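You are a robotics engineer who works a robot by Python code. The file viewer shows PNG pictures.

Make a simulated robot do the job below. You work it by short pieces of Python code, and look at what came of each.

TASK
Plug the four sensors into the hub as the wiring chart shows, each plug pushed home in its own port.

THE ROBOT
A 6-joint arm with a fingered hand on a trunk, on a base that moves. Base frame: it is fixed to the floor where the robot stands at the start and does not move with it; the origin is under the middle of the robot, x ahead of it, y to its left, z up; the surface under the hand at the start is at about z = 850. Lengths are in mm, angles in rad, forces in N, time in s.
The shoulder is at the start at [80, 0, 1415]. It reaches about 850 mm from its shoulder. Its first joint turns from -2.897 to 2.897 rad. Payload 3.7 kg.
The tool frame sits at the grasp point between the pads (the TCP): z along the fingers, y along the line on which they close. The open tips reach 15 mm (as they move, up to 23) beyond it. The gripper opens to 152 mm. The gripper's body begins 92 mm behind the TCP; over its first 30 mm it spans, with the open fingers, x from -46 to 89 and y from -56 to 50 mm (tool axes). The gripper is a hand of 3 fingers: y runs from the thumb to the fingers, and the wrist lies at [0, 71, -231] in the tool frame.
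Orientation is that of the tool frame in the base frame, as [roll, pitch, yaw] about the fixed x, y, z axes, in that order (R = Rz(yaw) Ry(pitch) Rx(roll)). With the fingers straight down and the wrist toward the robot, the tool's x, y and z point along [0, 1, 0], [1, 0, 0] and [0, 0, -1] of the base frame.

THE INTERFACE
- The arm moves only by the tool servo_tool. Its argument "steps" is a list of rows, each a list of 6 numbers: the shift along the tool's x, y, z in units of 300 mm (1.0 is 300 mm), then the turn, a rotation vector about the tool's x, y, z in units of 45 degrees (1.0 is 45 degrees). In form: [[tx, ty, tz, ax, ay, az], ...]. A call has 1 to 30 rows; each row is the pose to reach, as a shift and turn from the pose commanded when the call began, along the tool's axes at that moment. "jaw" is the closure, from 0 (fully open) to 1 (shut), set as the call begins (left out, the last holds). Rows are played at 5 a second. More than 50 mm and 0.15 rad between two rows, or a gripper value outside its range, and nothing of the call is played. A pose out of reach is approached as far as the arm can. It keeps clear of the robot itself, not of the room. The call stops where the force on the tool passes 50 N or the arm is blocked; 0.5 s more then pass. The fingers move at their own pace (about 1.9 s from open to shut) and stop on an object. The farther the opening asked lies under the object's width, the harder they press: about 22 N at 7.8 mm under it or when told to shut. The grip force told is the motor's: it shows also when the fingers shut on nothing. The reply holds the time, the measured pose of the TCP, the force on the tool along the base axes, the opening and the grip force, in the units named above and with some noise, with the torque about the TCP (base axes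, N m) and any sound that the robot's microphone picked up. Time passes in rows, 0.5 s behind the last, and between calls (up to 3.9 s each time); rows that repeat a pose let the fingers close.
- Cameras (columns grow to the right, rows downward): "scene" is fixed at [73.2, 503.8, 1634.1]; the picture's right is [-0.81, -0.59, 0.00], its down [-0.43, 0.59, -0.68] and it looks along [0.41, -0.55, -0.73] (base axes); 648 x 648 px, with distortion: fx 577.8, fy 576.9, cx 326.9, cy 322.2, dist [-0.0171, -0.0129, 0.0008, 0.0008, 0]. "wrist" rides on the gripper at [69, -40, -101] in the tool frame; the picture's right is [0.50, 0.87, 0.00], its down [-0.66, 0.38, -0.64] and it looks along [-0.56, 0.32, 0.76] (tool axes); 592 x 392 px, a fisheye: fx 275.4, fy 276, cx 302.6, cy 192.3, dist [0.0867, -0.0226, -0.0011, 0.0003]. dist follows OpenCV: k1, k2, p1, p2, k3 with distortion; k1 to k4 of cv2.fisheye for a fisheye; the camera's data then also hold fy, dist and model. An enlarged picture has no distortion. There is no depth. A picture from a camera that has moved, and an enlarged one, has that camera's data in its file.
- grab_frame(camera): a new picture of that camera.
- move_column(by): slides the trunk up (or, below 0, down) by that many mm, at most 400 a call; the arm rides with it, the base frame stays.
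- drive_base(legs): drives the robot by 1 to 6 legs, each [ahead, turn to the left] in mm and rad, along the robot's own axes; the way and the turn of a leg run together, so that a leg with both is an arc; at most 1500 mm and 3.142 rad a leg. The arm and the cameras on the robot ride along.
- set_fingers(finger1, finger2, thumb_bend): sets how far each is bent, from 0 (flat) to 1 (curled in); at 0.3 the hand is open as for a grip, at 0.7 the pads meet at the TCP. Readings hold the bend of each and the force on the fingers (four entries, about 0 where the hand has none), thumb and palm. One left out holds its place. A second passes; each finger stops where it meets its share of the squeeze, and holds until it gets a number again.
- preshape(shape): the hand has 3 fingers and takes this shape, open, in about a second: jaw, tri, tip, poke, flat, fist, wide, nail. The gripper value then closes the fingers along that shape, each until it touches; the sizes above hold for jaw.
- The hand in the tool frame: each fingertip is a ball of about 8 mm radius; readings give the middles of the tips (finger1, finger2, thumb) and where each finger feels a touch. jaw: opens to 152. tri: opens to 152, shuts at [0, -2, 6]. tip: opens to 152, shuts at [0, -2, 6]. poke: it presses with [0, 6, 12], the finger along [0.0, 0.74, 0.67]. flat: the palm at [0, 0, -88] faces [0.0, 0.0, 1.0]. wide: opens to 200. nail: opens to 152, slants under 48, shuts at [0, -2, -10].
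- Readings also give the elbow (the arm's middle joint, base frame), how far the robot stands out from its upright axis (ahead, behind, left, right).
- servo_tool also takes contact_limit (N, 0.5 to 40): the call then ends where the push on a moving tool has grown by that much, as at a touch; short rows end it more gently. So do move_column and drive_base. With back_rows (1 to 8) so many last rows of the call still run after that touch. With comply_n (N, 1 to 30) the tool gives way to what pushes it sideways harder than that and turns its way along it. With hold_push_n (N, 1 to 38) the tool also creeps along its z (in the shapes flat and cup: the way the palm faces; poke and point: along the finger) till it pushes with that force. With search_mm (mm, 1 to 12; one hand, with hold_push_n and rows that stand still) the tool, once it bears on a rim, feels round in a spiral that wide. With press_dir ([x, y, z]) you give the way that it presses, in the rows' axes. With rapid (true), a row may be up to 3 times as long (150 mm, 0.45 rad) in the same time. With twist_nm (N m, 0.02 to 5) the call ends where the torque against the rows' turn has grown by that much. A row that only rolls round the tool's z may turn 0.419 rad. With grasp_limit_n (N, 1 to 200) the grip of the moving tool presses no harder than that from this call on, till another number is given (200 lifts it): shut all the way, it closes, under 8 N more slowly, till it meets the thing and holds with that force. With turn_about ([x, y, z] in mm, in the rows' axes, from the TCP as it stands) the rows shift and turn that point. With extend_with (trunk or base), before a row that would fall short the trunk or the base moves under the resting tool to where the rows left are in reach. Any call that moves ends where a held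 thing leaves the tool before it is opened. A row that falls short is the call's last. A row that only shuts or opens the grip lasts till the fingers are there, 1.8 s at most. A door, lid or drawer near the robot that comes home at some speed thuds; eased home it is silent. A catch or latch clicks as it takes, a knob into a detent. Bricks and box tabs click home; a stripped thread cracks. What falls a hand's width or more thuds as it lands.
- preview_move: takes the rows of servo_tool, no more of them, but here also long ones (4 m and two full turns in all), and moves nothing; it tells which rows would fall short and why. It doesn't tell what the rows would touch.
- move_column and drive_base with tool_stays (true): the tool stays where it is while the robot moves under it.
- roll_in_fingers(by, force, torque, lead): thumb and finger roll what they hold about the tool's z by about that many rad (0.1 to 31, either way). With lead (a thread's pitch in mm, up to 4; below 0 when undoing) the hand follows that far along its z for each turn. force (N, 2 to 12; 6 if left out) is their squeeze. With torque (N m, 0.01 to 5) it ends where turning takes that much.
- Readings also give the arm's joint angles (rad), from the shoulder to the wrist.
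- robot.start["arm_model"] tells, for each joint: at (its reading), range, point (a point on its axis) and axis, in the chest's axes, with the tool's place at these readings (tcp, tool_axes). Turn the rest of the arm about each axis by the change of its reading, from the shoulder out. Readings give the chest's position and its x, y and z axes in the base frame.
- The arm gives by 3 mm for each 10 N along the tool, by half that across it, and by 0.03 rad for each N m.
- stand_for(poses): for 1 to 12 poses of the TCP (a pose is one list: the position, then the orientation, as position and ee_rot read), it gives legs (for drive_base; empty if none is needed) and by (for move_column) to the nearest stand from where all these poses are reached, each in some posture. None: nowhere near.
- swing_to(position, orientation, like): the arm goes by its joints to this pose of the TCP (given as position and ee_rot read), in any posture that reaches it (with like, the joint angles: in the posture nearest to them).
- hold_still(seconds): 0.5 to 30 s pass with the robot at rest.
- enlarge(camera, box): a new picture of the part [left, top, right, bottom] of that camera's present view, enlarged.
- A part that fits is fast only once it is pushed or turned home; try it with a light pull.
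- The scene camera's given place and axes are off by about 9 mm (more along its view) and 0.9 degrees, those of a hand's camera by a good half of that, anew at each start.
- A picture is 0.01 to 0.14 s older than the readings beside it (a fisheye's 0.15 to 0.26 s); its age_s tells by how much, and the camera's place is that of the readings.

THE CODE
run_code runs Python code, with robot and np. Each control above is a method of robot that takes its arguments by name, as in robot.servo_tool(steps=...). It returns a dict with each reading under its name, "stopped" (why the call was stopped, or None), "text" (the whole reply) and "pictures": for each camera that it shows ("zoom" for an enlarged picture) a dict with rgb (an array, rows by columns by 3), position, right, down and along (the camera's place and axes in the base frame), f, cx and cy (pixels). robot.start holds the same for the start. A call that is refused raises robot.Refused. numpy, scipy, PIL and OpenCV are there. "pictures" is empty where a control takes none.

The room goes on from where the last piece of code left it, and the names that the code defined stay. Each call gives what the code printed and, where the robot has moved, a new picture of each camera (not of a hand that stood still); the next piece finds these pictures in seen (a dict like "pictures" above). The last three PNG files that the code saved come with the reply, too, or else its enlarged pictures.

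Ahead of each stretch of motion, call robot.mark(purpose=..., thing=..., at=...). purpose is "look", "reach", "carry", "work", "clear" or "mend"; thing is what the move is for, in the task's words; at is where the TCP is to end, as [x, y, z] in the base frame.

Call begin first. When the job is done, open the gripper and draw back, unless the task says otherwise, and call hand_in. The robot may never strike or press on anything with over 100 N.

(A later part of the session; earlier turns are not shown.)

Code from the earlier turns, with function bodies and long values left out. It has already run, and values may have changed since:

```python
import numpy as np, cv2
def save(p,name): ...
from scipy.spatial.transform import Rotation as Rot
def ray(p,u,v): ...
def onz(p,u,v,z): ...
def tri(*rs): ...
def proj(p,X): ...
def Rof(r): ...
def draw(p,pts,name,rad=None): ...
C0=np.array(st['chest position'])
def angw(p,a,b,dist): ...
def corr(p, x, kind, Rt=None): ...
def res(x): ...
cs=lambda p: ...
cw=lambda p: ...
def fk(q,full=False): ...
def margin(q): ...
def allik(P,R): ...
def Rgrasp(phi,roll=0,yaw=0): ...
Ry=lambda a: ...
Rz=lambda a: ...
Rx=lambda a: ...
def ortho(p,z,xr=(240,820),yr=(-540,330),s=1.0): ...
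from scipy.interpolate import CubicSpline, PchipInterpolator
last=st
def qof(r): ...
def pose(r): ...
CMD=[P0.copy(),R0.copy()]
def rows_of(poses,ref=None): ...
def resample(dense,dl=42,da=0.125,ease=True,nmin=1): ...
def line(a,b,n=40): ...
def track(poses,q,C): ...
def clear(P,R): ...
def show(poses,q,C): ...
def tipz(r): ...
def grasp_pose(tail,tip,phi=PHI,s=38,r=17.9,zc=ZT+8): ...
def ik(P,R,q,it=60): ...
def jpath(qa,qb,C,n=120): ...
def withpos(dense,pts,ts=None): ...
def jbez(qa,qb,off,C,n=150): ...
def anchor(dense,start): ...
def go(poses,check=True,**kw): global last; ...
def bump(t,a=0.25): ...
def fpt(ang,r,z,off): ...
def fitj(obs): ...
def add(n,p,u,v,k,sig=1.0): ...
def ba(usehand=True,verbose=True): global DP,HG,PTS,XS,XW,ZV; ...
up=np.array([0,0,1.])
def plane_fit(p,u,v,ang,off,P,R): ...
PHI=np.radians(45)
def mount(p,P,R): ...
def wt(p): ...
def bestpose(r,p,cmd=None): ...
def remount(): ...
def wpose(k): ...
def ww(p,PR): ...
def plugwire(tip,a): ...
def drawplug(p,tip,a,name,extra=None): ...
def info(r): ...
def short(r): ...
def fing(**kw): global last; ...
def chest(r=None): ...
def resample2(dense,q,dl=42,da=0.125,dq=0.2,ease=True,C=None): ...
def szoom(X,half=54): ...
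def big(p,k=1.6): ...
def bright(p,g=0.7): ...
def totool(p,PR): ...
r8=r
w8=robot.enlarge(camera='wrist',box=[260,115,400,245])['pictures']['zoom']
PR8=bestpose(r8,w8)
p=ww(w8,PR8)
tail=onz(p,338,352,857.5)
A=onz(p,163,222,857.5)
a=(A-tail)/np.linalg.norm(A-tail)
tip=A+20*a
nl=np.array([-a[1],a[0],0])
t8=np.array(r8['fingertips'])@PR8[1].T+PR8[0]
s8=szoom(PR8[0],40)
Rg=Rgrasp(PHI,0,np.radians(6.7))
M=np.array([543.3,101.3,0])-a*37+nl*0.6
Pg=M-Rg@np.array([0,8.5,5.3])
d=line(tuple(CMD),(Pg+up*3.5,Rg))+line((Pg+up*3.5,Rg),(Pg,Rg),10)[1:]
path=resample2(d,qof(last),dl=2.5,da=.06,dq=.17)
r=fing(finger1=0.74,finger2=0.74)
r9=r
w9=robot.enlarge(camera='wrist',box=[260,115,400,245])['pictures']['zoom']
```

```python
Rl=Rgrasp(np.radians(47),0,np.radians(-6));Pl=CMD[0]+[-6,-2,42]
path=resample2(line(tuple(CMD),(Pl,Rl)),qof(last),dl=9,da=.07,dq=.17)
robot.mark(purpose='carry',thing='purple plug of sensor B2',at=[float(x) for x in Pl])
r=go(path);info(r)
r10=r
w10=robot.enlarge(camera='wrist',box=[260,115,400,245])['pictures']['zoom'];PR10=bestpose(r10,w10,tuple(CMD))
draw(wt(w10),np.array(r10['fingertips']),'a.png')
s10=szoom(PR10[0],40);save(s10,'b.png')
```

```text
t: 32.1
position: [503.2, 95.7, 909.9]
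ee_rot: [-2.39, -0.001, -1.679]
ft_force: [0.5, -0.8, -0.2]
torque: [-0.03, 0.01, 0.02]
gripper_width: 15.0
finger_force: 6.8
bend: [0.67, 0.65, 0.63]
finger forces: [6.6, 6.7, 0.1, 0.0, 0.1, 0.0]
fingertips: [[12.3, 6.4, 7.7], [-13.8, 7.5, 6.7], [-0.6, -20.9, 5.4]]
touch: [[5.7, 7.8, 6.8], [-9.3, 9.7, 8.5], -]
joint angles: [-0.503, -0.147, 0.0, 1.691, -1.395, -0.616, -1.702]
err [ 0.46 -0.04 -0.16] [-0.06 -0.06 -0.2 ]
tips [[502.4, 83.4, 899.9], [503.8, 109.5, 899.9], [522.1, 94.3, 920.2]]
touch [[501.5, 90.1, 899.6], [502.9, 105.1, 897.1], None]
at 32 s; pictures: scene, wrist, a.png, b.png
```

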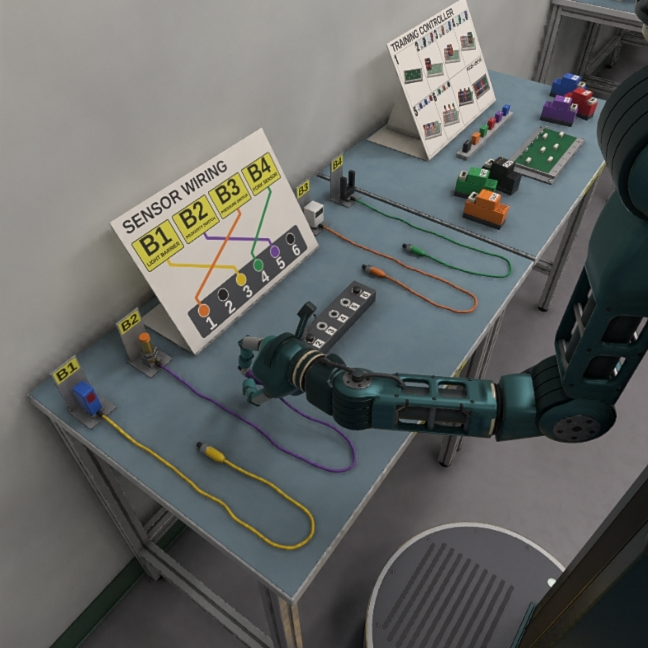

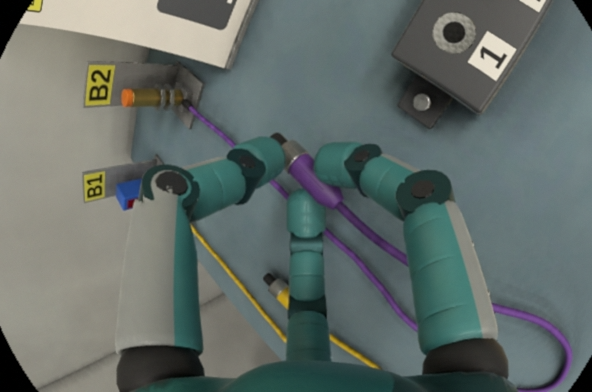

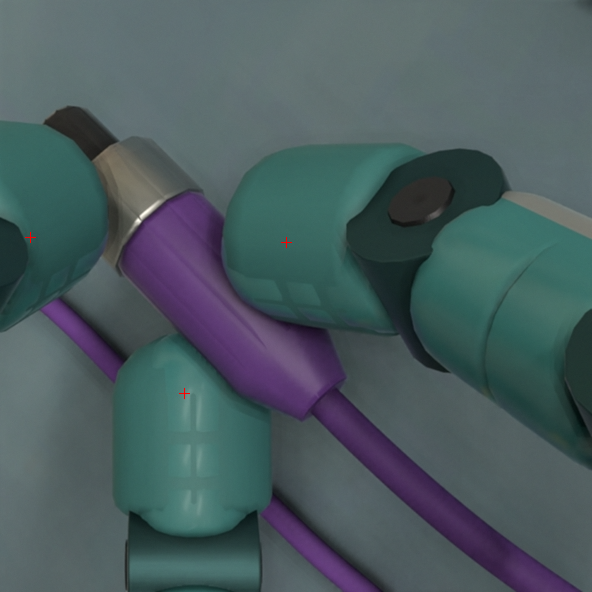

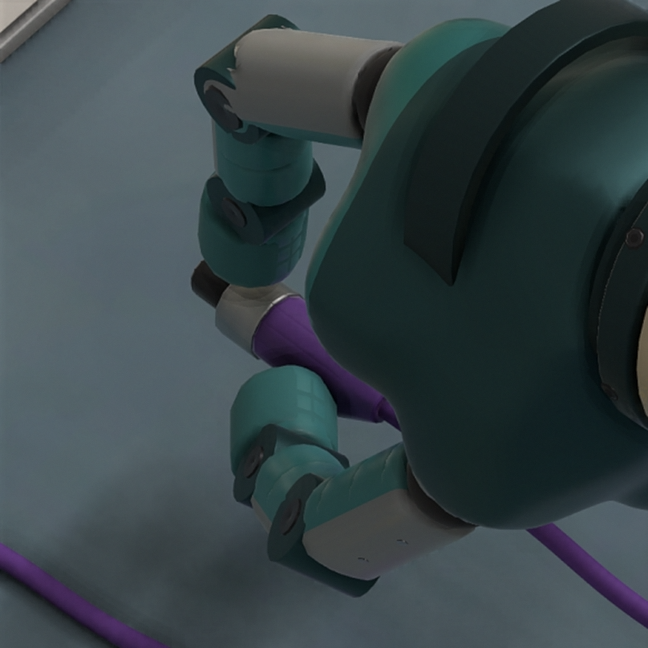

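```python
r=fing(thumb_bend=0.71)
r11=r
w11=robot.enlarge(camera='wrist',box=[260,115,400,245])['pictures']['zoom'];PR11=bestpose(r11,w11,tuple(CMD))
draw(wt(w11),np.array(r11['fingertips']),'a.png')
s11=szoom(PR11[0],40);save(s11,'b.png')
```

```text
t: 33.4
position: [503.3, 95.7, 909.8]
ee_rot: [-2.39, -0.001, -1.679]
ft_force: [-0.1, 0.3, -1.4]
mean force: [-0.03, -0.12, -0.37]
torque: [-0.04, 0.0, -0.01]
gripper_width: 0.4
finger_force: 4.6
bend: [0.69, 0.67, 0.71]
finger forces: [5.0, 4.4, 0.1, 0.1, 0.1, 0.0]
fingertips: [[9.2, 5.8, 4.7], [-12.4, 6.4, 6.2], [0.6, -5.9, 5.1]]
touch: [[4.9, 7.8, 13.7], [-8.1, 9.8, 13.3], -]
joint angles: [-0.503, -0.145, 0.0, 1.689, -1.396, -0.616, -1.7]
tips [[501.3, 86.7, 902.4], [504.2, 108.1, 900.9], [511.0, 94.3, 910.1]]
touch [[506.4, 90.4, 894.5], [506.1, 103.5, 893.4], None]
at 33 s; pictures: scene, wrist, a.png, b.png
```

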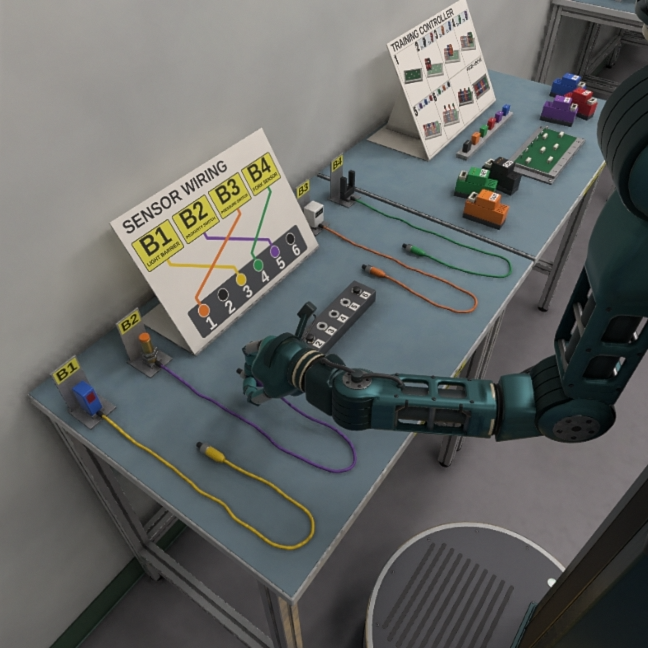

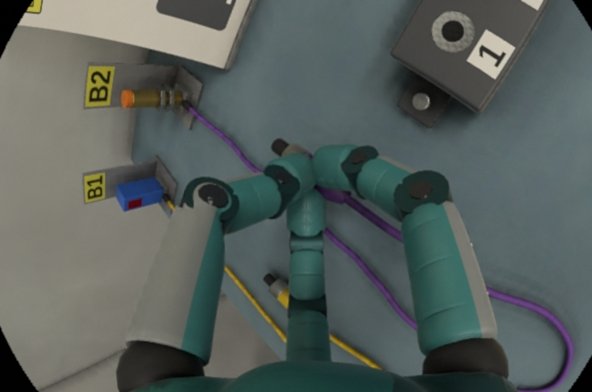

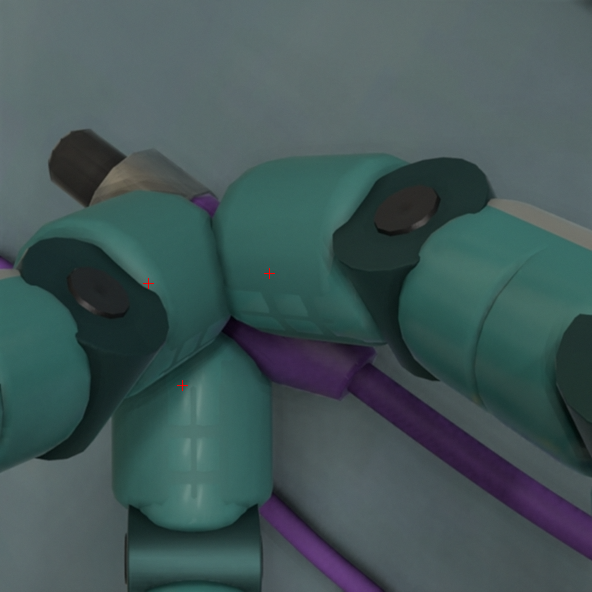

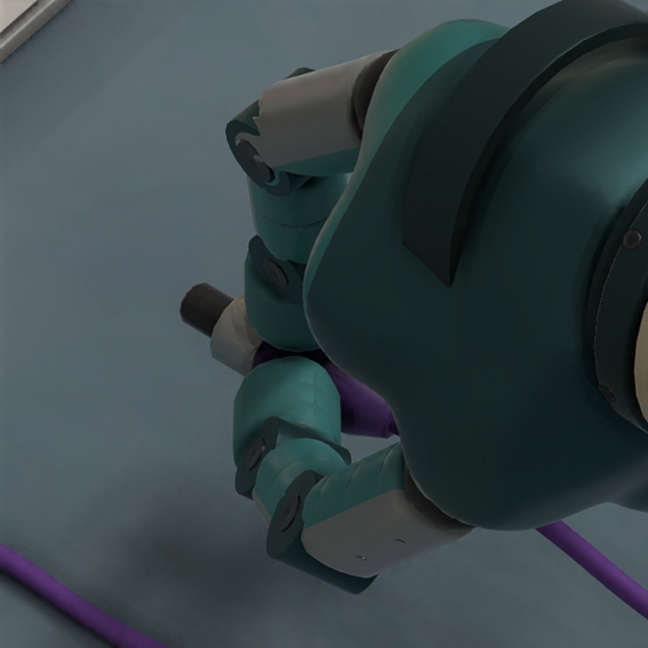

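```python
def inhand(w,s,PR,wt_,wn_,st_,sn_):
    T=tri(ray(wt(w),*wt_),ray(totool(cs(s),PR),*st_));N=tri(ray(wt(w),*wn_),ray(totool(cs(s),PR),*sn_))
    a=(N[0]-T[0]);L=np.linalg.norm(a);a/=L
    print('tail',T[0],'nose',N[0],'res',round(T[1][0],1),round(N[1][0],1),'L',round(L,1),'axis',a,'tilt',np.degrees(np.arctan2(-a[1],a[2])).round(1),'s37',N[0]-37*a)
    return N[0],a
N10,a10=inhand(w10,s10,PR10,(323,396),(66,133),(383,408),(204,276))
N11,a11=inhand(w11,s11,PR11,(356,372),(73,157),(393,421),(196,303))
drawplug(bright(wt(w11)),N11,a11,'a.png',np.array(r11['touch'][:2]));drawplug(bright(totool(cs(s11),PR11)),N11,a11,'b.png',np.array(r11['touch'][:2]))
drawplug(bright(wt(w10)),N10,a10,'c.png',np.array(r10['touch'][:2]))
for N,aa,rr in((N10,a10,r10),(N11,a11,r11)):
    for t in rr['touch'][:2]:
        v=np.array(t)-N;s_=-v@aa;v=v+s_*aa;upv=np.cross([1,0,0],aa);upv/=np.linalg.norm(upv);print('s',s_.round(1),'lat',v[0].round(1),'up',(v@upv).round(1))
```

```text
tail [-0.97 19.95  0.6 ] nose [ -2.05 -18.16  35.09] res 0.1 0.4 L 51.4 axis [-0.02 -0.74  0.67] tilt 47.9 s37 [-1.27  9.27 10.27]
tail [ 1.27 24.33  5.36] nose [ -6.01 -14.77  36.98] res 0.0 0.1 L 50.8 axis [-0.14 -0.77  0.62] tilt 51.0 s37 [-0.71 13.7  13.95]
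s 38.4 lat 6.9 up 3.6
s 38.3 lat -8.1 up 1.0
s 33.4 lat 6.1 up 3.9
s 33.3 lat -6.9 up 3.0
at 33 s; pictures: a.png, b.png, c.png
```

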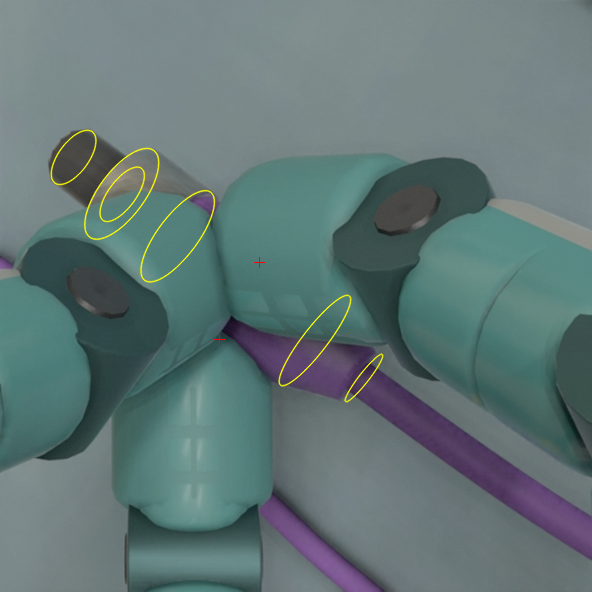

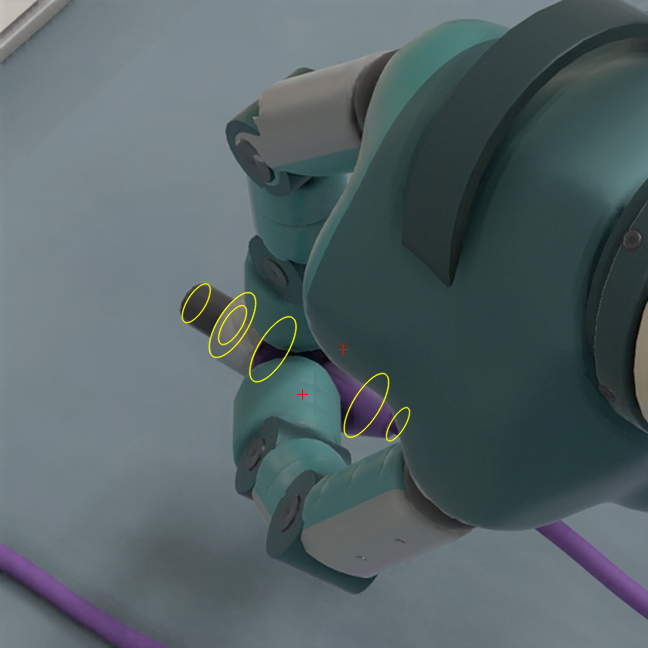

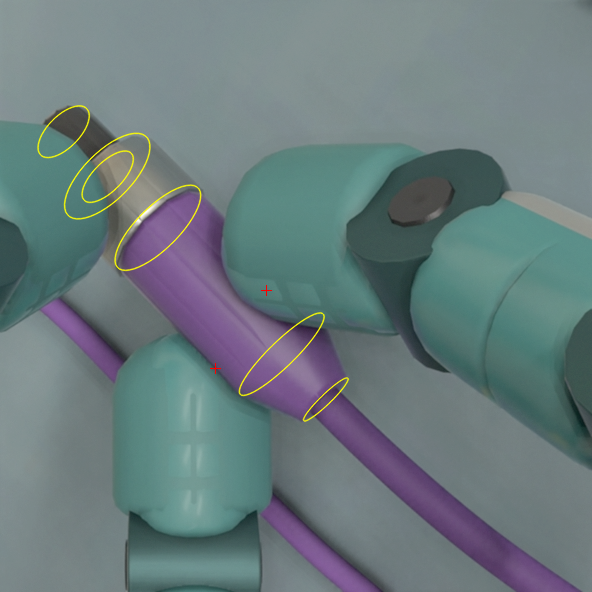

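```python
Rd=Rgrasp(np.radians(49),0,np.radians(-5))
c37=N11-33*a11
Pd=np.array([507,98,0.])-Rd@c37;Pd[2]=857.5-(Rd@c37)[2]-1.2;print(Pd,Rd@a11)
robot.mark(purpose='mend',thing='grip on the purple plug of sensor B2',at=[float(x) for x in Pd])
path=resample2(line(tuple(CMD),(Pd+up*3,Rd)),qof(last),dl=5,da=.05,ease=False)+[(Pd+up*z,Rd) for z in (1.5,0,-1.5,-3)]
r=go(path,contact_limit=1.5);info(r)
r=fing(finger1=0.635,finger2=0.635,thumb_bend=0.64)
r8=r
w8=robot.enlarge(camera='wrist',box=[260,115,400,245])['pictures']['zoom'];PR8=bestpose(r8,w8)
draw(wt(w8),np.array(r8['fingertips']),'a.png')
```

```text
[504.13  96.96 875.68] [1.   0.06 0.04]
t: 36.0
position: [504.8, 96.3, 875.6]
ee_rot: [-2.428, 0.001, -1.66]
ft_force: [-0.1, -0.1, -0.3]
torque: [0.03, -0.01, 0.01]
gripper_width: 0.8
finger_force: 5.2
bend: [0.69, 0.67, 0.7]
finger forces: [5.2, 4.8, 0.1, 0.1, 0.0, 0.0]
fingertips: [[9.2, 5.8, 4.7], [-12.4, 6.4, 6.2], [-0.9, -7.1, 4.9]]
touch: [[4.6, 7.5, 13.4], [-7.5, 10.5, 13.4], -]
joint angles: [-0.483, -0.119, 0.0, 1.562, -1.477, -0.567, -1.581]
stopped in row 11: the force on the tool changed by as much as was asked; the commanded pose now lies on the row's line, as far along as the tool got
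err [ 0.67 -0.66  2.92] [ 0.07  0.11 -0.11]
tips [[502.7, 87.3, 868.2], [505.1, 108.7, 866.7], [513.4, 96.4, 876.5]]
touch [[507.5, 91.5, 860.6], [506.3, 103.7, 858.6], None]
t: 37.0
position: [504.9, 96.3, 875.6]
ee_rot: [-2.428, 0.001, -1.66]
ft_force: [0.7, -1.1, -0.6]
mean force: [-0.06, 0.02, 0.07]
torque: [-0.02, 0.0, -0.02]
gripper_width: 21.0
finger_force: 0.0
bend: [0.63, 0.63, 0.64]
finger forces: [0.0, 0.1, 0.0, 0.1, 0.0, 0.0]
fingertips: [[18.7, 11.4, 5.4], [-19.3, 10.8, 5.9], [0.1, -18.8, 6.4]]
joint angles: [-0.483, -0.119, 0.0, 1.56, -1.477, -0.567, -1.58]
tips [[498.2, 78.1, 864.0], [502.3, 115.9, 864.1], [523.2, 94.6, 883.1]]
at 37 s; pictures: scene, wrist, a.png
```

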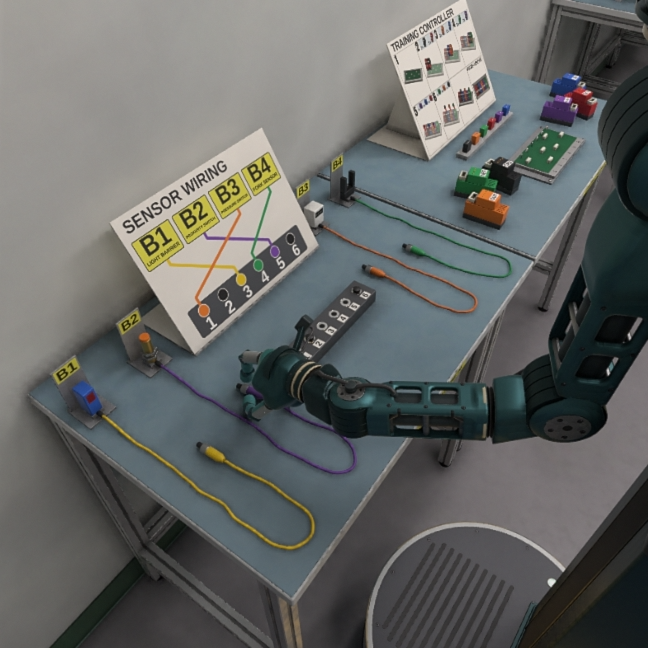

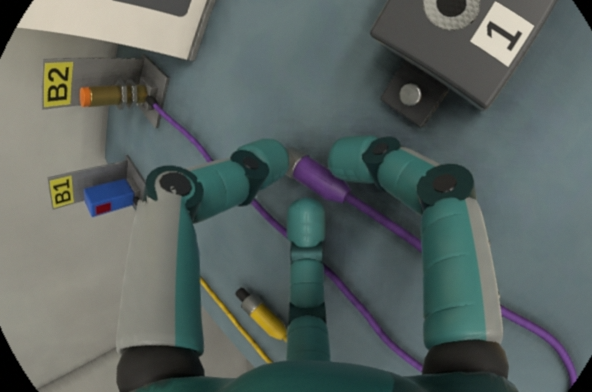

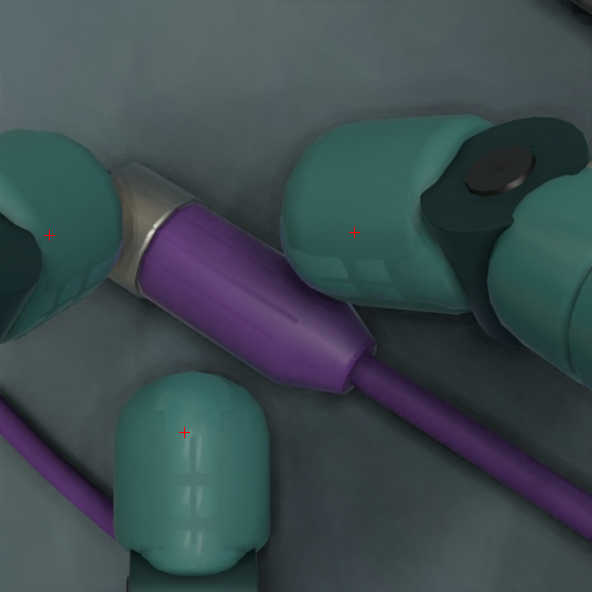

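```python
p=ww(w8,PR8)
tail=onz(p,358,368,857.5);A=onz(p,171,249,857.5);a=(A-tail)/np.linalg.norm(A-tail);tip=(A+20*a+tail+52*a)/2;nl=np.array([-a[1],a[0],0])
hd=np.arctan2(a[1],a[0]);print(tail,tip,np.degrees(hd),np.linalg.norm(A-tail))
drawplug(p,tip,a,'a.png')
def pinchpose(tip,a,phi,s=37,lat=0.5,zc=858.2):
    nl=np.array([-a[1],a[0],0]);R=Rgrasp(phi,0,np.arctan2(a[1],a[0]));M=tip-a*s+nl*lat;M[2]=zc
    return M-R@np.array([0,8.5,5.6]),R
PHI=np.radians(41)
Pg,Rg=pinchpose(tip,a,PHI);print(Pg)
d=line(tuple(CMD),(Pg+up*4,Rg))+line((Pg+up*4,Rg),(Pg,Rg),10)[1:]
path=resample2(d,qof(last),dl=2.5,da=.06,dq=.17);Q=show(path,qof(last),chest())
```

```text
[489.07  95.78 857.5 ] [539.86 104.01 857.5 ] 9.208825474141277 30.892746758923643
[504.59  98.8  868.29]
[505.  97. 875.] z [ 0.66 -0.04 -0.75] q [-0.46 -0.13  1.56 -1.52 -0.52 -1.55] e0.000 m1.00 clr -3 108
[505.  97. 875.] z [ 0.69 -0.01 -0.73] q [-0.43 -0.15  1.56 -1.64 -0.44 -1.43] e0.000 m1.00 clr -4 108
[505.  97. 874.] z [ 0.7   0.02 -0.71] q [-0.4  -0.16  1.54 -1.8  -0.38 -1.28] e0.000 m0.99 clr -5 107
[505.  98. 874.] z [ 0.72  0.05 -0.7 ] q [-0.37 -0.17  1.53 -1.96 -0.33 -1.13] e0.000 m0.90 clr -5 107
[505.  98. 873.] z [ 0.73  0.07 -0.69] q [-0.35 -0.17  1.52 -2.12 -0.31 -0.98] e0.000 m0.74 clr -5 107
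[505.  98. 873.] z [ 0.73  0.09 -0.68] q [-0.33 -0.18  1.51 -2.28 -0.29 -0.83] e0.000 m0.58 clr -5 107
[505.  99. 873.] z [ 0.74  0.1  -0.67] q [-0.31 -0.18  1.5  -2.44 -0.28 -0.67] e0.000 m0.42 clr -6 107
[505.  99. 872.] z [ 0.74  0.12 -0.66] q [-0.3  -0.18  1.49 -2.6  -0.28 -0.52] e0.000 m0.26 clr -6 107
[505.  99. 871.] z [ 0.74  0.12 -0.66] q [-0.29 -0.18  1.48 -2.65 -0.28 -0.47] e0.000 m0.21 clr -8 106
[505.  99. 869.] z [ 0.74  0.12 -0.66] q [-0.29 -0.18  1.47 -2.66 -0.29 -0.46] e0.000 m0.20 clr -9 105
[505.  99. 868.] z [ 0.74  0.12 -0.66] q [-0.29 -0.18  1.47 -2.67 -0.29 -0.45] e0.000 m0.20 clr -10 105
at 37 s; pictures: a.png
```

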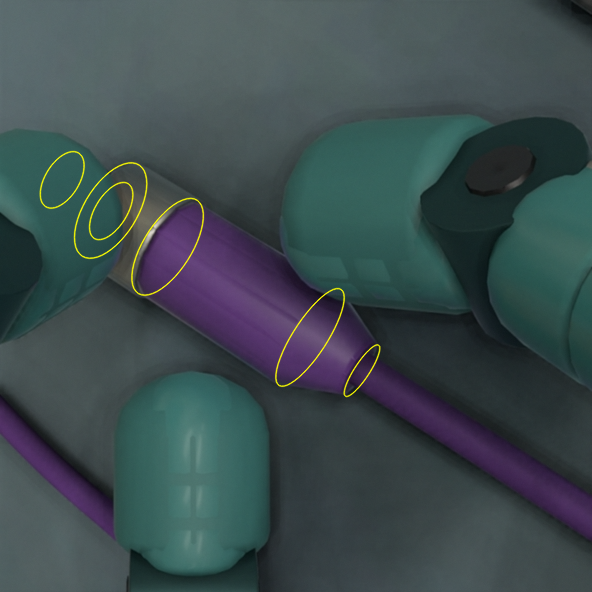

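```python
PROF=[(0,4.5),(10,4.5),(10,7.5),(20.7,7.5),(44,7.3),(52,3.8)]
robot.mark(purpose='reach',thing='purple plug of sensor B2',at=[float(x) for x in Pg])
r=go(path);info(r)
r=fing(finger1=0.72,finger2=0.72)
r9=r
w9=robot.enlarge(camera='wrist',box=[260,115,400,245])['pictures']['zoom'];PR9=bestpose(r9,w9)
draw(wt(w9),np.array(r9['fingertips']),'a.png')
```

```text
t: 39.2
position: [503.8, 99.6, 871.5]
ee_rot: [-2.284, 0.002, -1.409]
ft_force: [1.3, 0.0, 3.2]
torque: [-0.01, -0.01, -0.02]
gripper_width: 20.2
finger_force: 1.2
bend: [0.63, 0.63, 0.64]
finger forces: [1.8, 1.7, 0.1, 0.0, 0.1, 0.1]
fingertips: [[18.7, 11.4, 5.4], [-19.3, 10.8, 5.9], [0.1, -18.8, 6.4]]
touch: [[20.5, 17.7, 12.5], [-20.5, 18.1, 12.2], -]
joint angles: [-0.3, -0.18, 0.0, 1.477, -2.641, -0.293, -0.48]
err [-0.79  0.8   3.21] [ 0.14 -0.12  0.06]
tips [[503.5, 80.6, 859.3], [498.1, 118.3, 859.5], [520.7, 102.2, 881.5]]
touch [[505.0, 79.1, 849.9], [497.9, 119.5, 849.9], None]
t: 40.5
position: [503.5, 99.7, 871.5]
ee_rot: [-2.284, 0.002, -1.409]
ft_force: [0.2, -0.4, 4.0]
mean force: [-1.32, -0.1, 3.37]
torque: [0.01, 0.02, -0.03]
gripper_width: 17.0
finger_force: 2.2
bend: [0.64, 0.64, 0.64]
finger forces: [2.4, 2.2, 0.1, 0.1, 0.0, 0.0]
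fingertips: [[14.9, 8.6, 7.8], [-15.4, 9.0, 7.8], [0.1, -18.8, 6.4]]
touch: [[11.1, 12.6, 16.0], [-10.5, 12.1, 17.0], -]
joint angles: [-0.302, -0.18, 0.0, 1.478, -2.637, -0.293, -0.483]
tips [[506.2, 85.1, 859.9], [501.0, 114.9, 859.6], [520.4, 102.3, 881.5]]
touch [[509.1, 89.4, 851.5], [506.7, 110.9, 851.2], None]
at 40 s; pictures: scene, wrist, a.png
```

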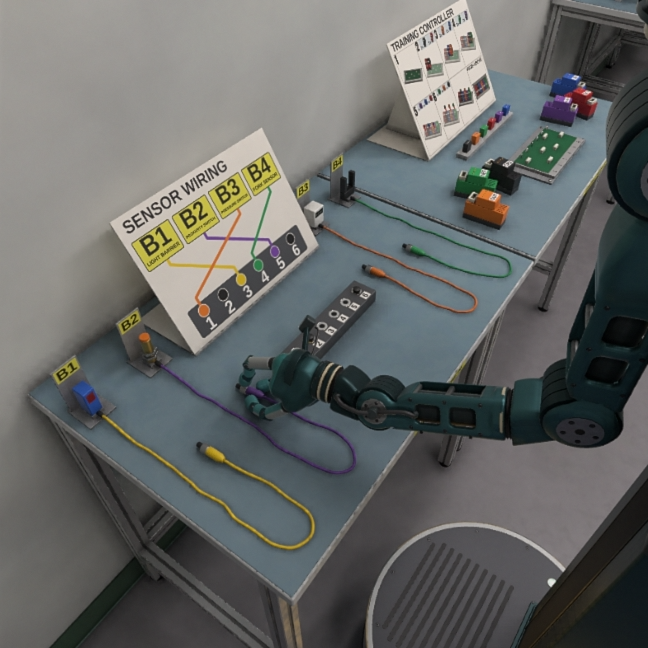

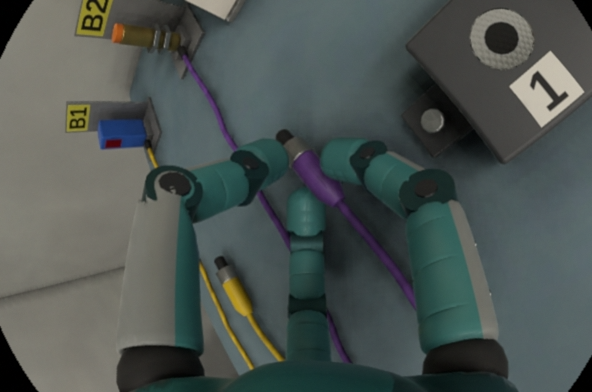

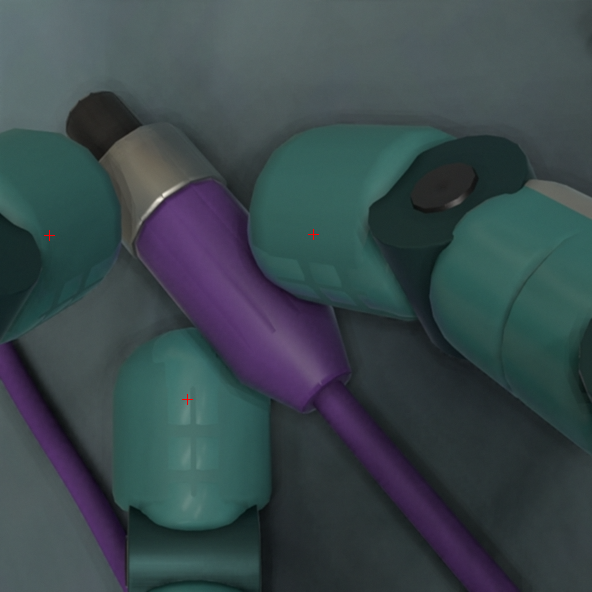

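```python
r=fing(finger1=0.75,finger2=0.75)
r9=r
w9=robot.enlarge(camera='wrist',box=[260,115,400,245])['pictures']['zoom'];PR9=bestpose(r9,w9)
draw(wt(w9),np.array(r9['fingertips']),'a.png')
```

```text
t: 41.4
position: [503.4, 99.3, 868.9]
ee_rot: [-2.286, 0.002, -1.409]
ft_force: [-0.1, -0.5, 2.3]
mean force: [-0.25, -0.41, 2.35]
torque: [0.0, 0.0, 0.03]
gripper_width: 14.9
finger_force: 7.6
bend: [0.66, 0.66, 0.64]
finger forces: [8.5, 7.9, 0.0, 0.0, 0.1, 0.1]
fingertips: [[12.9, 8.2, 7.6], [-13.6, 8.5, 7.3], [0.1, -18.8, 6.4]]
touch: [[8.5, 9.2, 8.2], [-7.3, 7.8, 9.0], -]
joint angles: [-0.302, -0.178, 0.0, 1.473, -2.637, -0.293, -0.483]
tips [[505.8, 86.6, 857.7], [501.1, 112.7, 857.7], [520.4, 101.9, 878.9]]
touch [[504.9, 91.0, 856.6], [503.9, 106.8, 857.1], None]
at 41 s; pictures: scene, wrist, a.png
```

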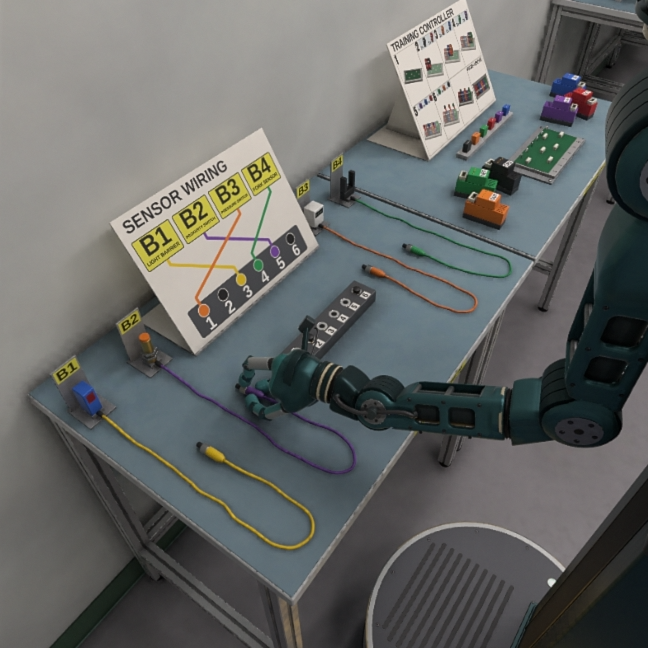

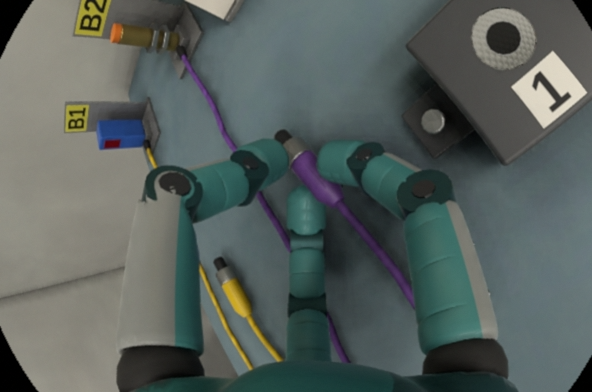

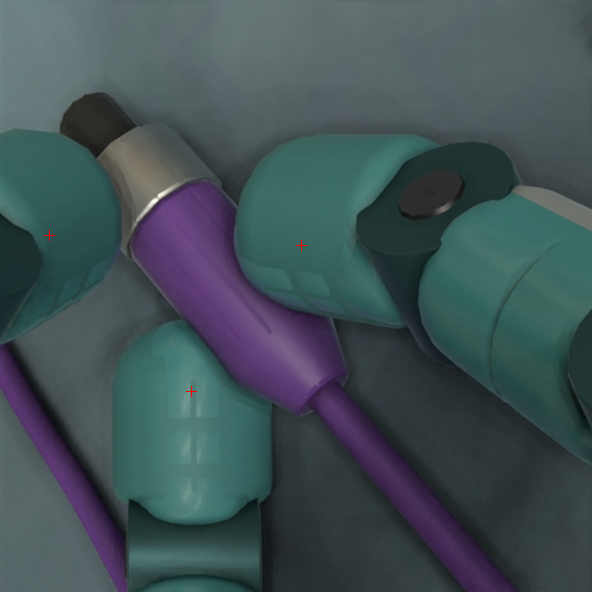

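```python
PORT={1:np.array([492.4,0.4,879.1]),3:np.array([492.7,-75.2,879.2]),4:np.array([492.7,-113.2,879.2]),5:np.array([492.7,-150.9,879.2])}
def inspose(port,N,a,yaw,h):
    # hand pose that puts plug axis a (tool) straight down, nose N (tool) h above the port; yaw = heading of the thumb side
    zt=np.array([0,0,1.]);b=zt-(zt@a)*a;b/=np.linalg.norm(b)   # tool z's sideways part -> points away from the lean
    bw=-np.array([np.cos(yaw),np.sin(yaw),0]);aw=np.array([0,0,-1.])
    R=np.stack([aw,bw,np.cross(aw,bw)],1)@np.stack([a,b,np.cross(a,b)],1).T
    return port+up*h-R@N,R
ph=np.radians(42.5);a_n=np.array([0,-np.sin(ph),np.cos(ph)]);N_n=np.array([0,8.5,8.3])+36*a_n
for hcol in (0,-70,-110,-150):
  for k,yws in ((5,(-40,-55)),(1,(20,35)),(3,(-30,)),(4,(5,))):
    for yw in yws:
      o=[]
      for h in (25,-10):
        P,R=inspose(PORT[k],N_n,a_n,np.radians(yw),h);o.append([(q.round(2).tolist()) for q in allik(P-C0-[0,0,hcol],R) if margin(q)>0])
      # coaxial regrip
      ph2=np.radians(8);P,R=inspose(PORT[k],np.array([0,0,6.])+38*np.array([0,-np.sin(ph2),np.cos(ph2)]),np.array([0,-np.sin(ph2),np.cos(ph2)]),np.radians(yw),-8)
      print(hcol,k,yw,o,'coax',[(q.round(2).tolist()) for q in allik(P-C0-[0,0,hcol],R) if margin(q)>0])
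```

```text
0 5 -40 [[[0.42, 0.98, 0.35, 0.01, -1.38, -2.87], [0.42, 1.08, 0.12, 0.01, -1.24, -2.87]], []] coax [[0.32, 0.33, 1.56, -0.2, -1.37, -2.78]]
0 5 -55 [[[0.47, 0.86, 0.62, 0.02, -1.52, -2.66]], []] coax [[0.3, 0.35, 1.54, -0.33, -1.44, -2.51]]
0 1 20 [[[-0.08, 0.76, 0.82, -0.01, -1.62, 2.87]], [[-0.08, 0.81, 0.59, -0.01, -1.44, 2.87]]] coax [[0.03, 0.26, 1.68, 0.2, -1.41, 2.78]]
0 1 35 [[[-0.13, 0.71, 0.93, -0.02, -1.67, 2.66]], [[-0.13, 0.73, 0.74, -0.02, -1.51, 2.66]]] coax [[0.05, 0.27, 1.66, 0.34, -1.48, 2.52]]
0 3 -30 [[[0.25, 0.8, 0.74, 0.01, -1.58, -2.87]], [[0.25, 0.88, 0.43, 0.01, -1.35, -2.87], [0.25, 1.05, 0.04, 0.01, -1.13, -2.88]]] coax [[0.15, 0.28, 1.65, -0.2, -1.4, -2.79]]
0 4 5 [[[0.19, 0.85, 0.63, -0.01, -1.53, 2.86]], []] coax [[0.3, 0.3, 1.61, 0.21, -1.39, 2.77]]
-70 5 -40 [[[0.42, 0.88, 0.84, 0.01, -1.76, -2.86]], [[0.42, 0.89, 0.68, 0.01, -1.62, -2.87]]] coax [[0.32, 0.4, 1.74, -0.2, -1.61, -2.82]]
-70 5 -55 [[[0.47, 0.83, 0.95, 0.02, -1.82, -2.65]], [[0.47, 0.83, 0.82, 0.02, -1.68, -2.65]]] coax [[0.3, 0.41, 1.71, -0.33, -1.66, -2.59]]
-70 1 20 [[[-0.08, 0.76, 1.08, -0.01, -1.89, 2.87]], [[-0.08, 0.75, 0.97, -0.01, -1.76, 2.87]]] coax [[0.03, 0.33, 1.85, 0.2, -1.65, 2.83]]
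-70 1 35 [[[-0.13, 0.72, 1.16, -0.02, -1.92, 2.65]], [[-0.13, 0.7, 1.06, -0.02, -1.8, 2.66]]] coax [[0.05, 0.34, 1.83, 0.34, -1.71, 2.6]]
-70 3 -30 [[[0.25, 0.79, 1.02, 0.01, -1.86, -2.87]], [[0.25, 0.78, 0.91, 0.01, -1.73, -2.87]]] coax [[0.15, 0.35, 1.82, -0.2, -1.64, -2.83]]
-70 4 5 [[[0.19, 0.82, 0.96, -0.01, -1.82, 2.86]], [[0.19, 0.82, 0.83, -0.01, -1.69, 2.86]]] coax [[0.3, 0.37, 1.79, 0.2, -1.63, 2.82]]
-110 5 -40 [[[0.42, 0.9, 0.96, 0.01, -1.9, -2.86]], [[0.42, 0.88, 0.86, 0.01, -1.78, -2.86]]] coax [[0.32, 0.45, 1.81, -0.2, -1.74, -2.85]]
-110 5 -55 [[[0.47, 0.85, 1.06, 0.02, -1.94, -2.65]], [[0.47, 0.83, 0.97, 0.02, -1.83, -2.65]]] coax [[0.3, 0.47, 1.79, -0.34, -1.78, -2.63]]
-110 1 20 [[], [[-0.08, 0.76, 1.1, -0.01, -1.9, 2.87]]] coax [[0.03, 0.39, 1.93, 0.2, -1.79, 2.86]]
-110 1 35 [[], [[-0.13, 0.72, 1.18, -0.02, -1.94, 2.65]]] coax [[0.05, 0.4, 1.91, 0.35, -1.83, 2.65]]
-110 3 -30 [[[0.25, 0.82, 1.12, 0.01, -1.98, -2.87]], [[0.25, 0.79, 1.04, 0.01, -1.87, -2.87]]] coax [[0.15, 0.4, 1.9, -0.2, -1.77, -2.86]]
-110 4 5 [[[0.19, 0.85, 1.06, -0.01, -1.95, 2.86]], [[0.19, 0.83, 0.97, -0.01, -1.84, 2.86]]] coax [[0.3, 0.43, 1.86, 0.21, -1.76, 2.85]]
-150 5 -40 [[], [[0.42, 0.9, 0.97, 0.01, -1.91, -2.86]]] coax [[0.32, 0.52, 1.87, -0.21, -1.86, -2.88]]
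-150 5 -55 [[], [[0.47, 0.85, 1.07, 0.02, -1.96, -2.65]]] coax [[0.3, 0.53, 1.85, -0.35, -1.9, -2.68]]
-150 1 20 [[], []] coax [[0.03, 0.46, 1.99, 0.21, -1.92, 2.89]]
-150 1 35 [[], []] coax [[0.05, 0.47, 1.97, 0.36, -1.96, 2.7]]
-150 3 -30 [[], [[0.25, 0.82, 1.13, 0.01, -2.0, -2.87]]] coax [[0.15, 0.48, 1.96, -0.21, -1.9, -2.89]]
-150 4 5 [[], [[0.19, 0.85, 1.07, -0.01, -1.96, 2.86]]] coax [[0.3, 0.5, 1.92, 0.21, -1.88, 2.87]]
at 41 s; pictures: none, as the robot has not moved
```

```python
Rl=Rgrasp(np.radians(46),0,np.radians(-8));Pl=CMD[0]+[-8,-3,46]
path=resample2(line(tuple(CMD),(Pl,Rl)),qof(last),dl=10,da=.08,dq=.19)
robot.mark(purpose='carry',thing='purple plug of sensor B2',at=[float(x) for x in PORT[5]+[0,0,50]])
r=go(path);info(r)
r=robot.move_column(by=-60,tool_stays=True);last=r;print(r['text']);info(r)
r10=r
w10=robot.enlarge(camera='wrist',box=[260,115,400,245])['pictures']['zoom'];PR10=bestpose(r10,w10)
print(PR10[0]-CMD[0])
draw(wt(w10),np.array(r10['fingertips']),'a.png')
s10=szoom(PR10[0],40);save(s10,'b.png')
```

```text
t: 43.5
position: [496.2, 96.8, 913.8]
ee_rot: [-2.376, -0.003, -1.71]
ft_force: [0.4, 0.4, -0.2]
torque: [0.01, -0.04, -0.02]
gripper_width: 14.9
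finger_force: 7.4
bend: [0.66, 0.66, 0.64]
finger forces: [7.3, 7.2, 0.1, 0.0, 0.0, 0.0]
fingertips: [[12.9, 8.2, 7.6], [-12.8, 7.9, 6.6], [0.1, -18.8, 6.4]]
touch: [[7.1, 7.9, 8.5], [-6.8, 8.0, 8.2], -]
joint angles: [-0.548, -0.154, 0.0, 1.703, -1.429, -0.693, -1.667]
err [-0.39  1.   -0.49] [-0.15  0.16  0.02]
tips [[493.8, 84.1, 902.7], [496.9, 109.6, 903.5], [514.0, 94.2, 922.2]]
touch [[495.4, 89.7, 902.2], [497.1, 103.5, 902.3], None]
t: 45.0
position: [496.7, 97.1, 915.9]
ee_rot: [-2.373, -0.002, -1.711]
ft_force: [0.1, 0.4, 0.3]
torque: [0.02, -0.01, 0.01]
gripper_width: 14.9
finger_force: 7.4
shape: fingers
bend: [0.66, 0.66, 0.64]
finger forces: [7.2, 7.2, 0.0, 0.1, 0.0, 0.0]
fingertips: [[12.9, 8.2, 7.6], [-12.8, 7.9, 6.6], [0.1, -18.8, 6.4]]
touch: [[6.5, 7.7, 8.8], [-7.1, 7.5, 8.1], -]
joint angles: [-0.546, -0.162, 0.0, 1.934, -1.185, -0.749, -1.993]
elbow: [63.3, -9.8, 1014.9]
trunk travel left (down, up): [-715.0, 125.0]
robot x, y, heading: [1.1, 0.9, 0.003]
stands out: [525.0, 268.0, 304.0, 304.0]
chest position: [0.1, 0.7, 1357.5]
chest axes: [[1.0, 0.0, -0.0001], [0.0, 1.0, 0.0], [0.0001, 0.0, 1.0]]
tips [[494.3, 84.4, 904.8], [497.4, 109.9, 905.6], [514.5, 94.5, 924.4]]
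touch [[496.4, 90.6, 904.2], [497.9, 104.1, 904.8], None]
[-0.11  0.83  1.33]
at 45 s; pictures: scene, wrist, a.png, b.png
```

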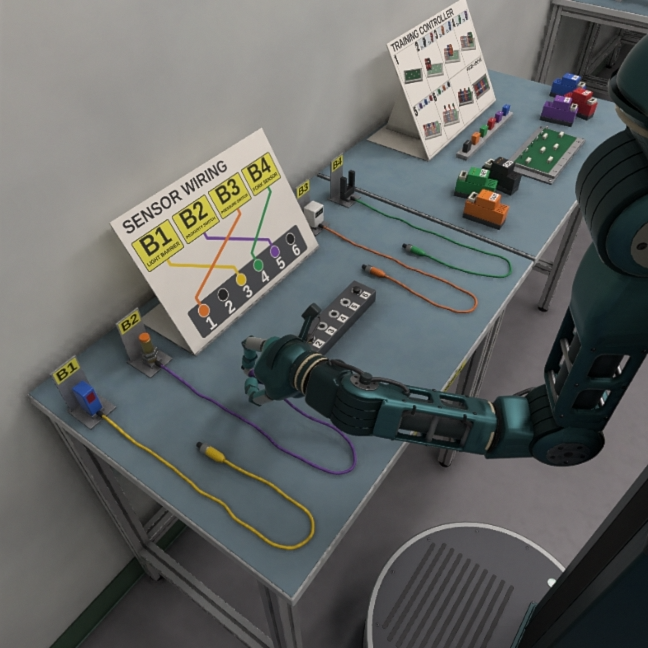

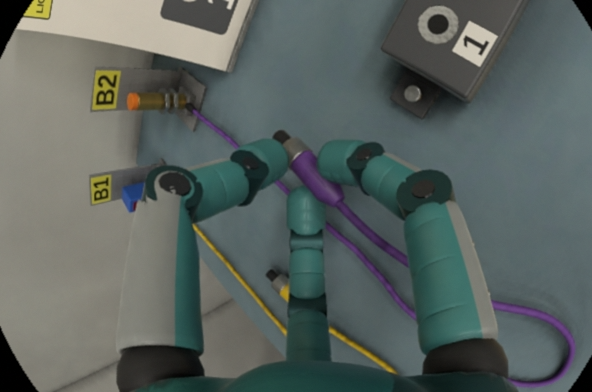

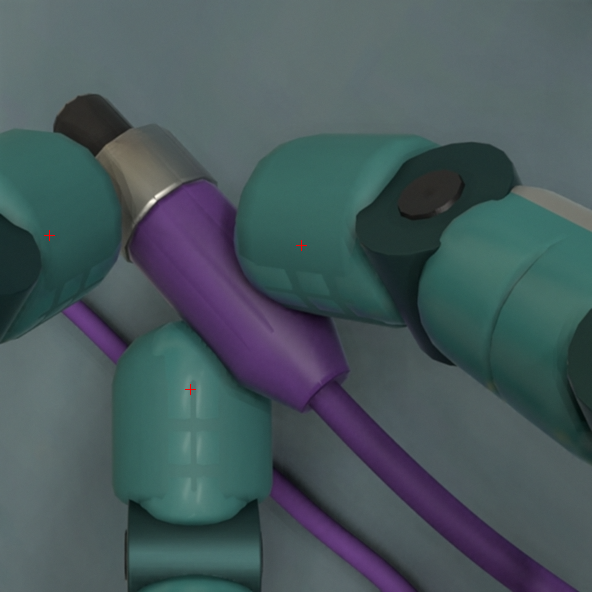

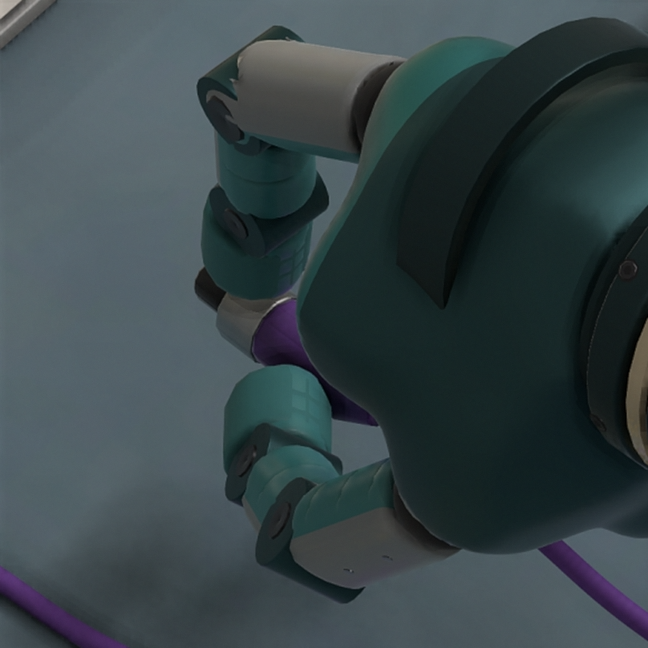

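```python
CMD[:]=[PR10[0].copy(),PR10[1].copy()]
def onx(p,u,v,x):
    o,d=ray(p,u,v);return o+d*(x-o[0])/d[0]
T_=onx(wt(w10),325,391,-0.2);N_=onx(wt(w10),80,118,-0.2);a_h=(N_-T_);print(np.linalg.norm(a_h));a_h/=np.linalg.norm(a_h);N_h=(N_+T_+52*a_h)/2
print(N_h,a_h,np.degrees(np.arctan2(-a_h[1],a_h[2])),N_h-36*a_h)
drawplug(wt(w10),N_h,a_h,'a.png',np.array(r10['touch'][:2]))
GP=np.array([0,8,8.3])
def carry(pts,Pe,Re,qsel=None,tend=0.88,n=160,off=np.zeros(6)):
    C=chest();qa=qof(last)
    qs_=[q for q in allik(Pe-C,Re) if margin(q)>0 and q[2]>0.25 and q[4]<0];qb=min(qs_,key=lambda q:np.abs(q-qa).sum())
    X=np.array([CMD[0]+CMD[1]@GP]+[np.array(p,float) for p in pts]+[Pe+Re@GP]);ts=np.r_[0,np.cumsum(np.linalg.norm(np.diff(X,axis=0),axis=1))];ts/=ts[-1]
    sp=CubicSpline(ts,X,bc_type='natural');out=[]
    dR=Rot.from_matrix(CMD[1]@fk(qa)[:3,:3].T).as_rotvec()
    for t in np.linspace(0,1,n):
        u=min(1,t/tend);u=u*(1.5-0.5*u*u) if True else u
        R=Rot.from_rotvec(dR*(1-u)).as_matrix()@fk(qa+(qb-qa)*u+off*4*u*(1-u))[:3,:3]
        out.append((sp(t)-R@GP,R))
    return out
Pe,Re=inspose(PORT[5],N_h,a_h,np.radians(-48),16)
d=carry([(474,62,935),(436,-25,950),(420,-115,950),(445,-172,945)],Pe,Re)
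path=resample2(d,qof(last),dl=20,da=.11,dq=.17);print(len(path));Q=show(path,qof(last),chest())
print(np.array([np.r_[P+R@N_h,R@a_h] for P,R in path])[::3])
print(robot.preview_move(steps=rows_of(path))['text'])
```

```text
51.771383548572366
[ -0.2  -16.76  37.44] [ 0.   -0.71  0.71] 44.90401907543353 [-0.2   8.65 11.94]
24
[494.  93. 919.] z [ 0.66 -0.12 -0.74] q [-0.55 -0.14  1.96 -1.13 -0.82 -2.05] e0.000 m0.61 clr 41 139
[490.  85. 927.] z [ 0.59 -0.17 -0.79] q [-0.56 -0.1   2.   -1.04 -0.97 -2.16] e0.000 m0.56 clr 48 146
[486.  78. 934.] z [ 0.51 -0.2  -0.84] q [-0.55 -0.05  2.04 -0.97 -1.12 -2.25] e0.000 m0.53 clr 55 154
[482.  69. 941.] z [ 0.43 -0.22 -0.88] q [-0.52  0.    2.06 -0.92 -1.25 -2.33] e0.000 m0.51 clr 61 161
[477.  60. 946.] z [ 0.34 -0.23 -0.91] q [-0.49  0.06  2.07 -0.87 -1.38 -2.39] e0.000 m0.49 clr 67 168
[473.  49. 951.] z [ 0.25 -0.22 -0.94] q [-0.44  0.11  2.08 -0.82 -1.5  -2.45] e0.000 m0.49 clr 71 174
[468.  38. 954.] z [ 0.16 -0.2  -0.97] q [-0.39  0.16  2.07 -0.77 -1.6  -2.5 ] e0.000 m0.40 clr 74 180
[463.  25. 956.] z [ 0.06 -0.17 -0.98] q [-0.32  0.21  2.06 -0.72 -1.7  -2.54] e0.000 m0.31 clr 76 186
[458.  12. 957.] z [-0.03 -0.13 -0.99] q [-0.25  0.25  2.03 -0.66 -1.78 -2.58] e0.000 m0.22 clr 77 191
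[453.  -3. 957.] z [-0.11 -0.07 -0.99] q [-0.17  0.29  2.   -0.59 -1.86 -2.61] e0.000 m0.15 clr 77 196
[448. -18. 957.] z [-0.19 -0.   -0.98] q [-0.08  0.33  1.96 -0.52 -1.93 -2.63] e0.000 m0.08 clr 77 200
[443. -34. 956.] z [-0.26  0.07 -0.96] q [ 0.01  0.36  1.92 -0.44 -1.98 -2.65] e0.000 m0.03 clr 76 205
[437. -51. 955.] z [-0.33  0.15 -0.93] q [ 0.1   0.4   1.86 -0.35 -2.02 -2.67] e0.000 m-0.02 clr 76 203
[432. -69. 954.] z [-0.38  0.24 -0.89] q [ 0.19  0.43  1.78 -0.26 -2.06 -2.69] e0.000 m-0.05 clr 75 200
[428. -89. 953.] z [-0.42  0.32 -0.85] q [ 0.28  0.47  1.69 -0.18 -2.07 -2.72] e0.000 m-0.06 clr 74 197
[ 427. -108.  952.] z [-0.44  0.39 -0.81] q [ 0.36  0.51  1.6  -0.11 -2.07 -2.74] e0.000 m-0.06 clr 73 193
[ 428. -128.  951.] z [-0.45  0.43 -0.78] q [ 0.42  0.55  1.49 -0.06 -2.05 -2.77] e0.000 m-0.04 clr 72 188
[ 432. -147.  950.] z [-0.46  0.47 -0.75] q [ 0.47  0.6   1.38 -0.02 -2.02 -2.79] e0.000 m-0.01 clr 71 182
[ 439. -166.  948.] z [-0.47  0.5  -0.73] q [ 0.51  0.67  1.24  0.01 -1.97 -2.82] e0.000 m0.04 clr 70 173
[ 451. -180.  946.] z [-0.47  0.52 -0.71] q [ 0.53  0.74  1.08  0.02 -1.9  -2.83] e0.000 m0.11 clr 67 160
[ 469. -180.  941.] z [-0.47  0.52 -0.71] q [ 0.52  0.81  0.92  0.03 -1.81 -2.82] e0.000 m0.19 clr 63 141
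[ 487. -172.  937.] z [-0.47  0.52 -0.71] q [ 0.49  0.86  0.79  0.03 -1.74 -2.79] e0.000 m0.21 clr 59 124
[ 497. -165.  935.] z [-0.47  0.52 -0.71] q [ 0.47  0.9   0.7   0.03 -1.68 -2.77] e0.000 m0.23 clr 56 114
[ 502. -162.  934.] z [-0.47  0.52 -0.71] q [ 0.46  0.93  0.65  0.03 -1.65 -2.76] e0.000 m0.24 clr 55 109
[[ 531.26   86.33  902.86    0.98   -0.18   -0.05]
 [ 511.34   55.51  916.13    0.88   -0.39   -0.28]
 [ 487.81   21.69  921.69    0.69   -0.51   -0.51]
 [ 461.92  -15.93  919.39    0.45   -0.51   -0.73]
 [ 435.72  -56.4   914.68    0.22   -0.38   -0.9 ]
 [ 419.66 -104.21  912.26    0.06   -0.17   -0.98]
 [ 429.32 -156.12  909.72    0.01   -0.03   -1.  ]
 [ 477.12 -160.62  898.96    0.     -0.     -1.  ]]
would fall short: row 13, 14, 15, 16, 17, 18, 19 (row 13: joint 5 at its end (1 is at the shoulder); short by 7.0 mm and 0.035 rad; another posture of the arm reaches the last pose; with extend_with the robot looks for a place from which the rows are in reach)
fingertips at the last pose, as now bent (base frame): [[486.0, -163.0, 933.0], [505.0, -145.0, 933.0], [509.0, -169.0, 914.0]]
at 45 s; pictures: scene, wrist, a.png
```

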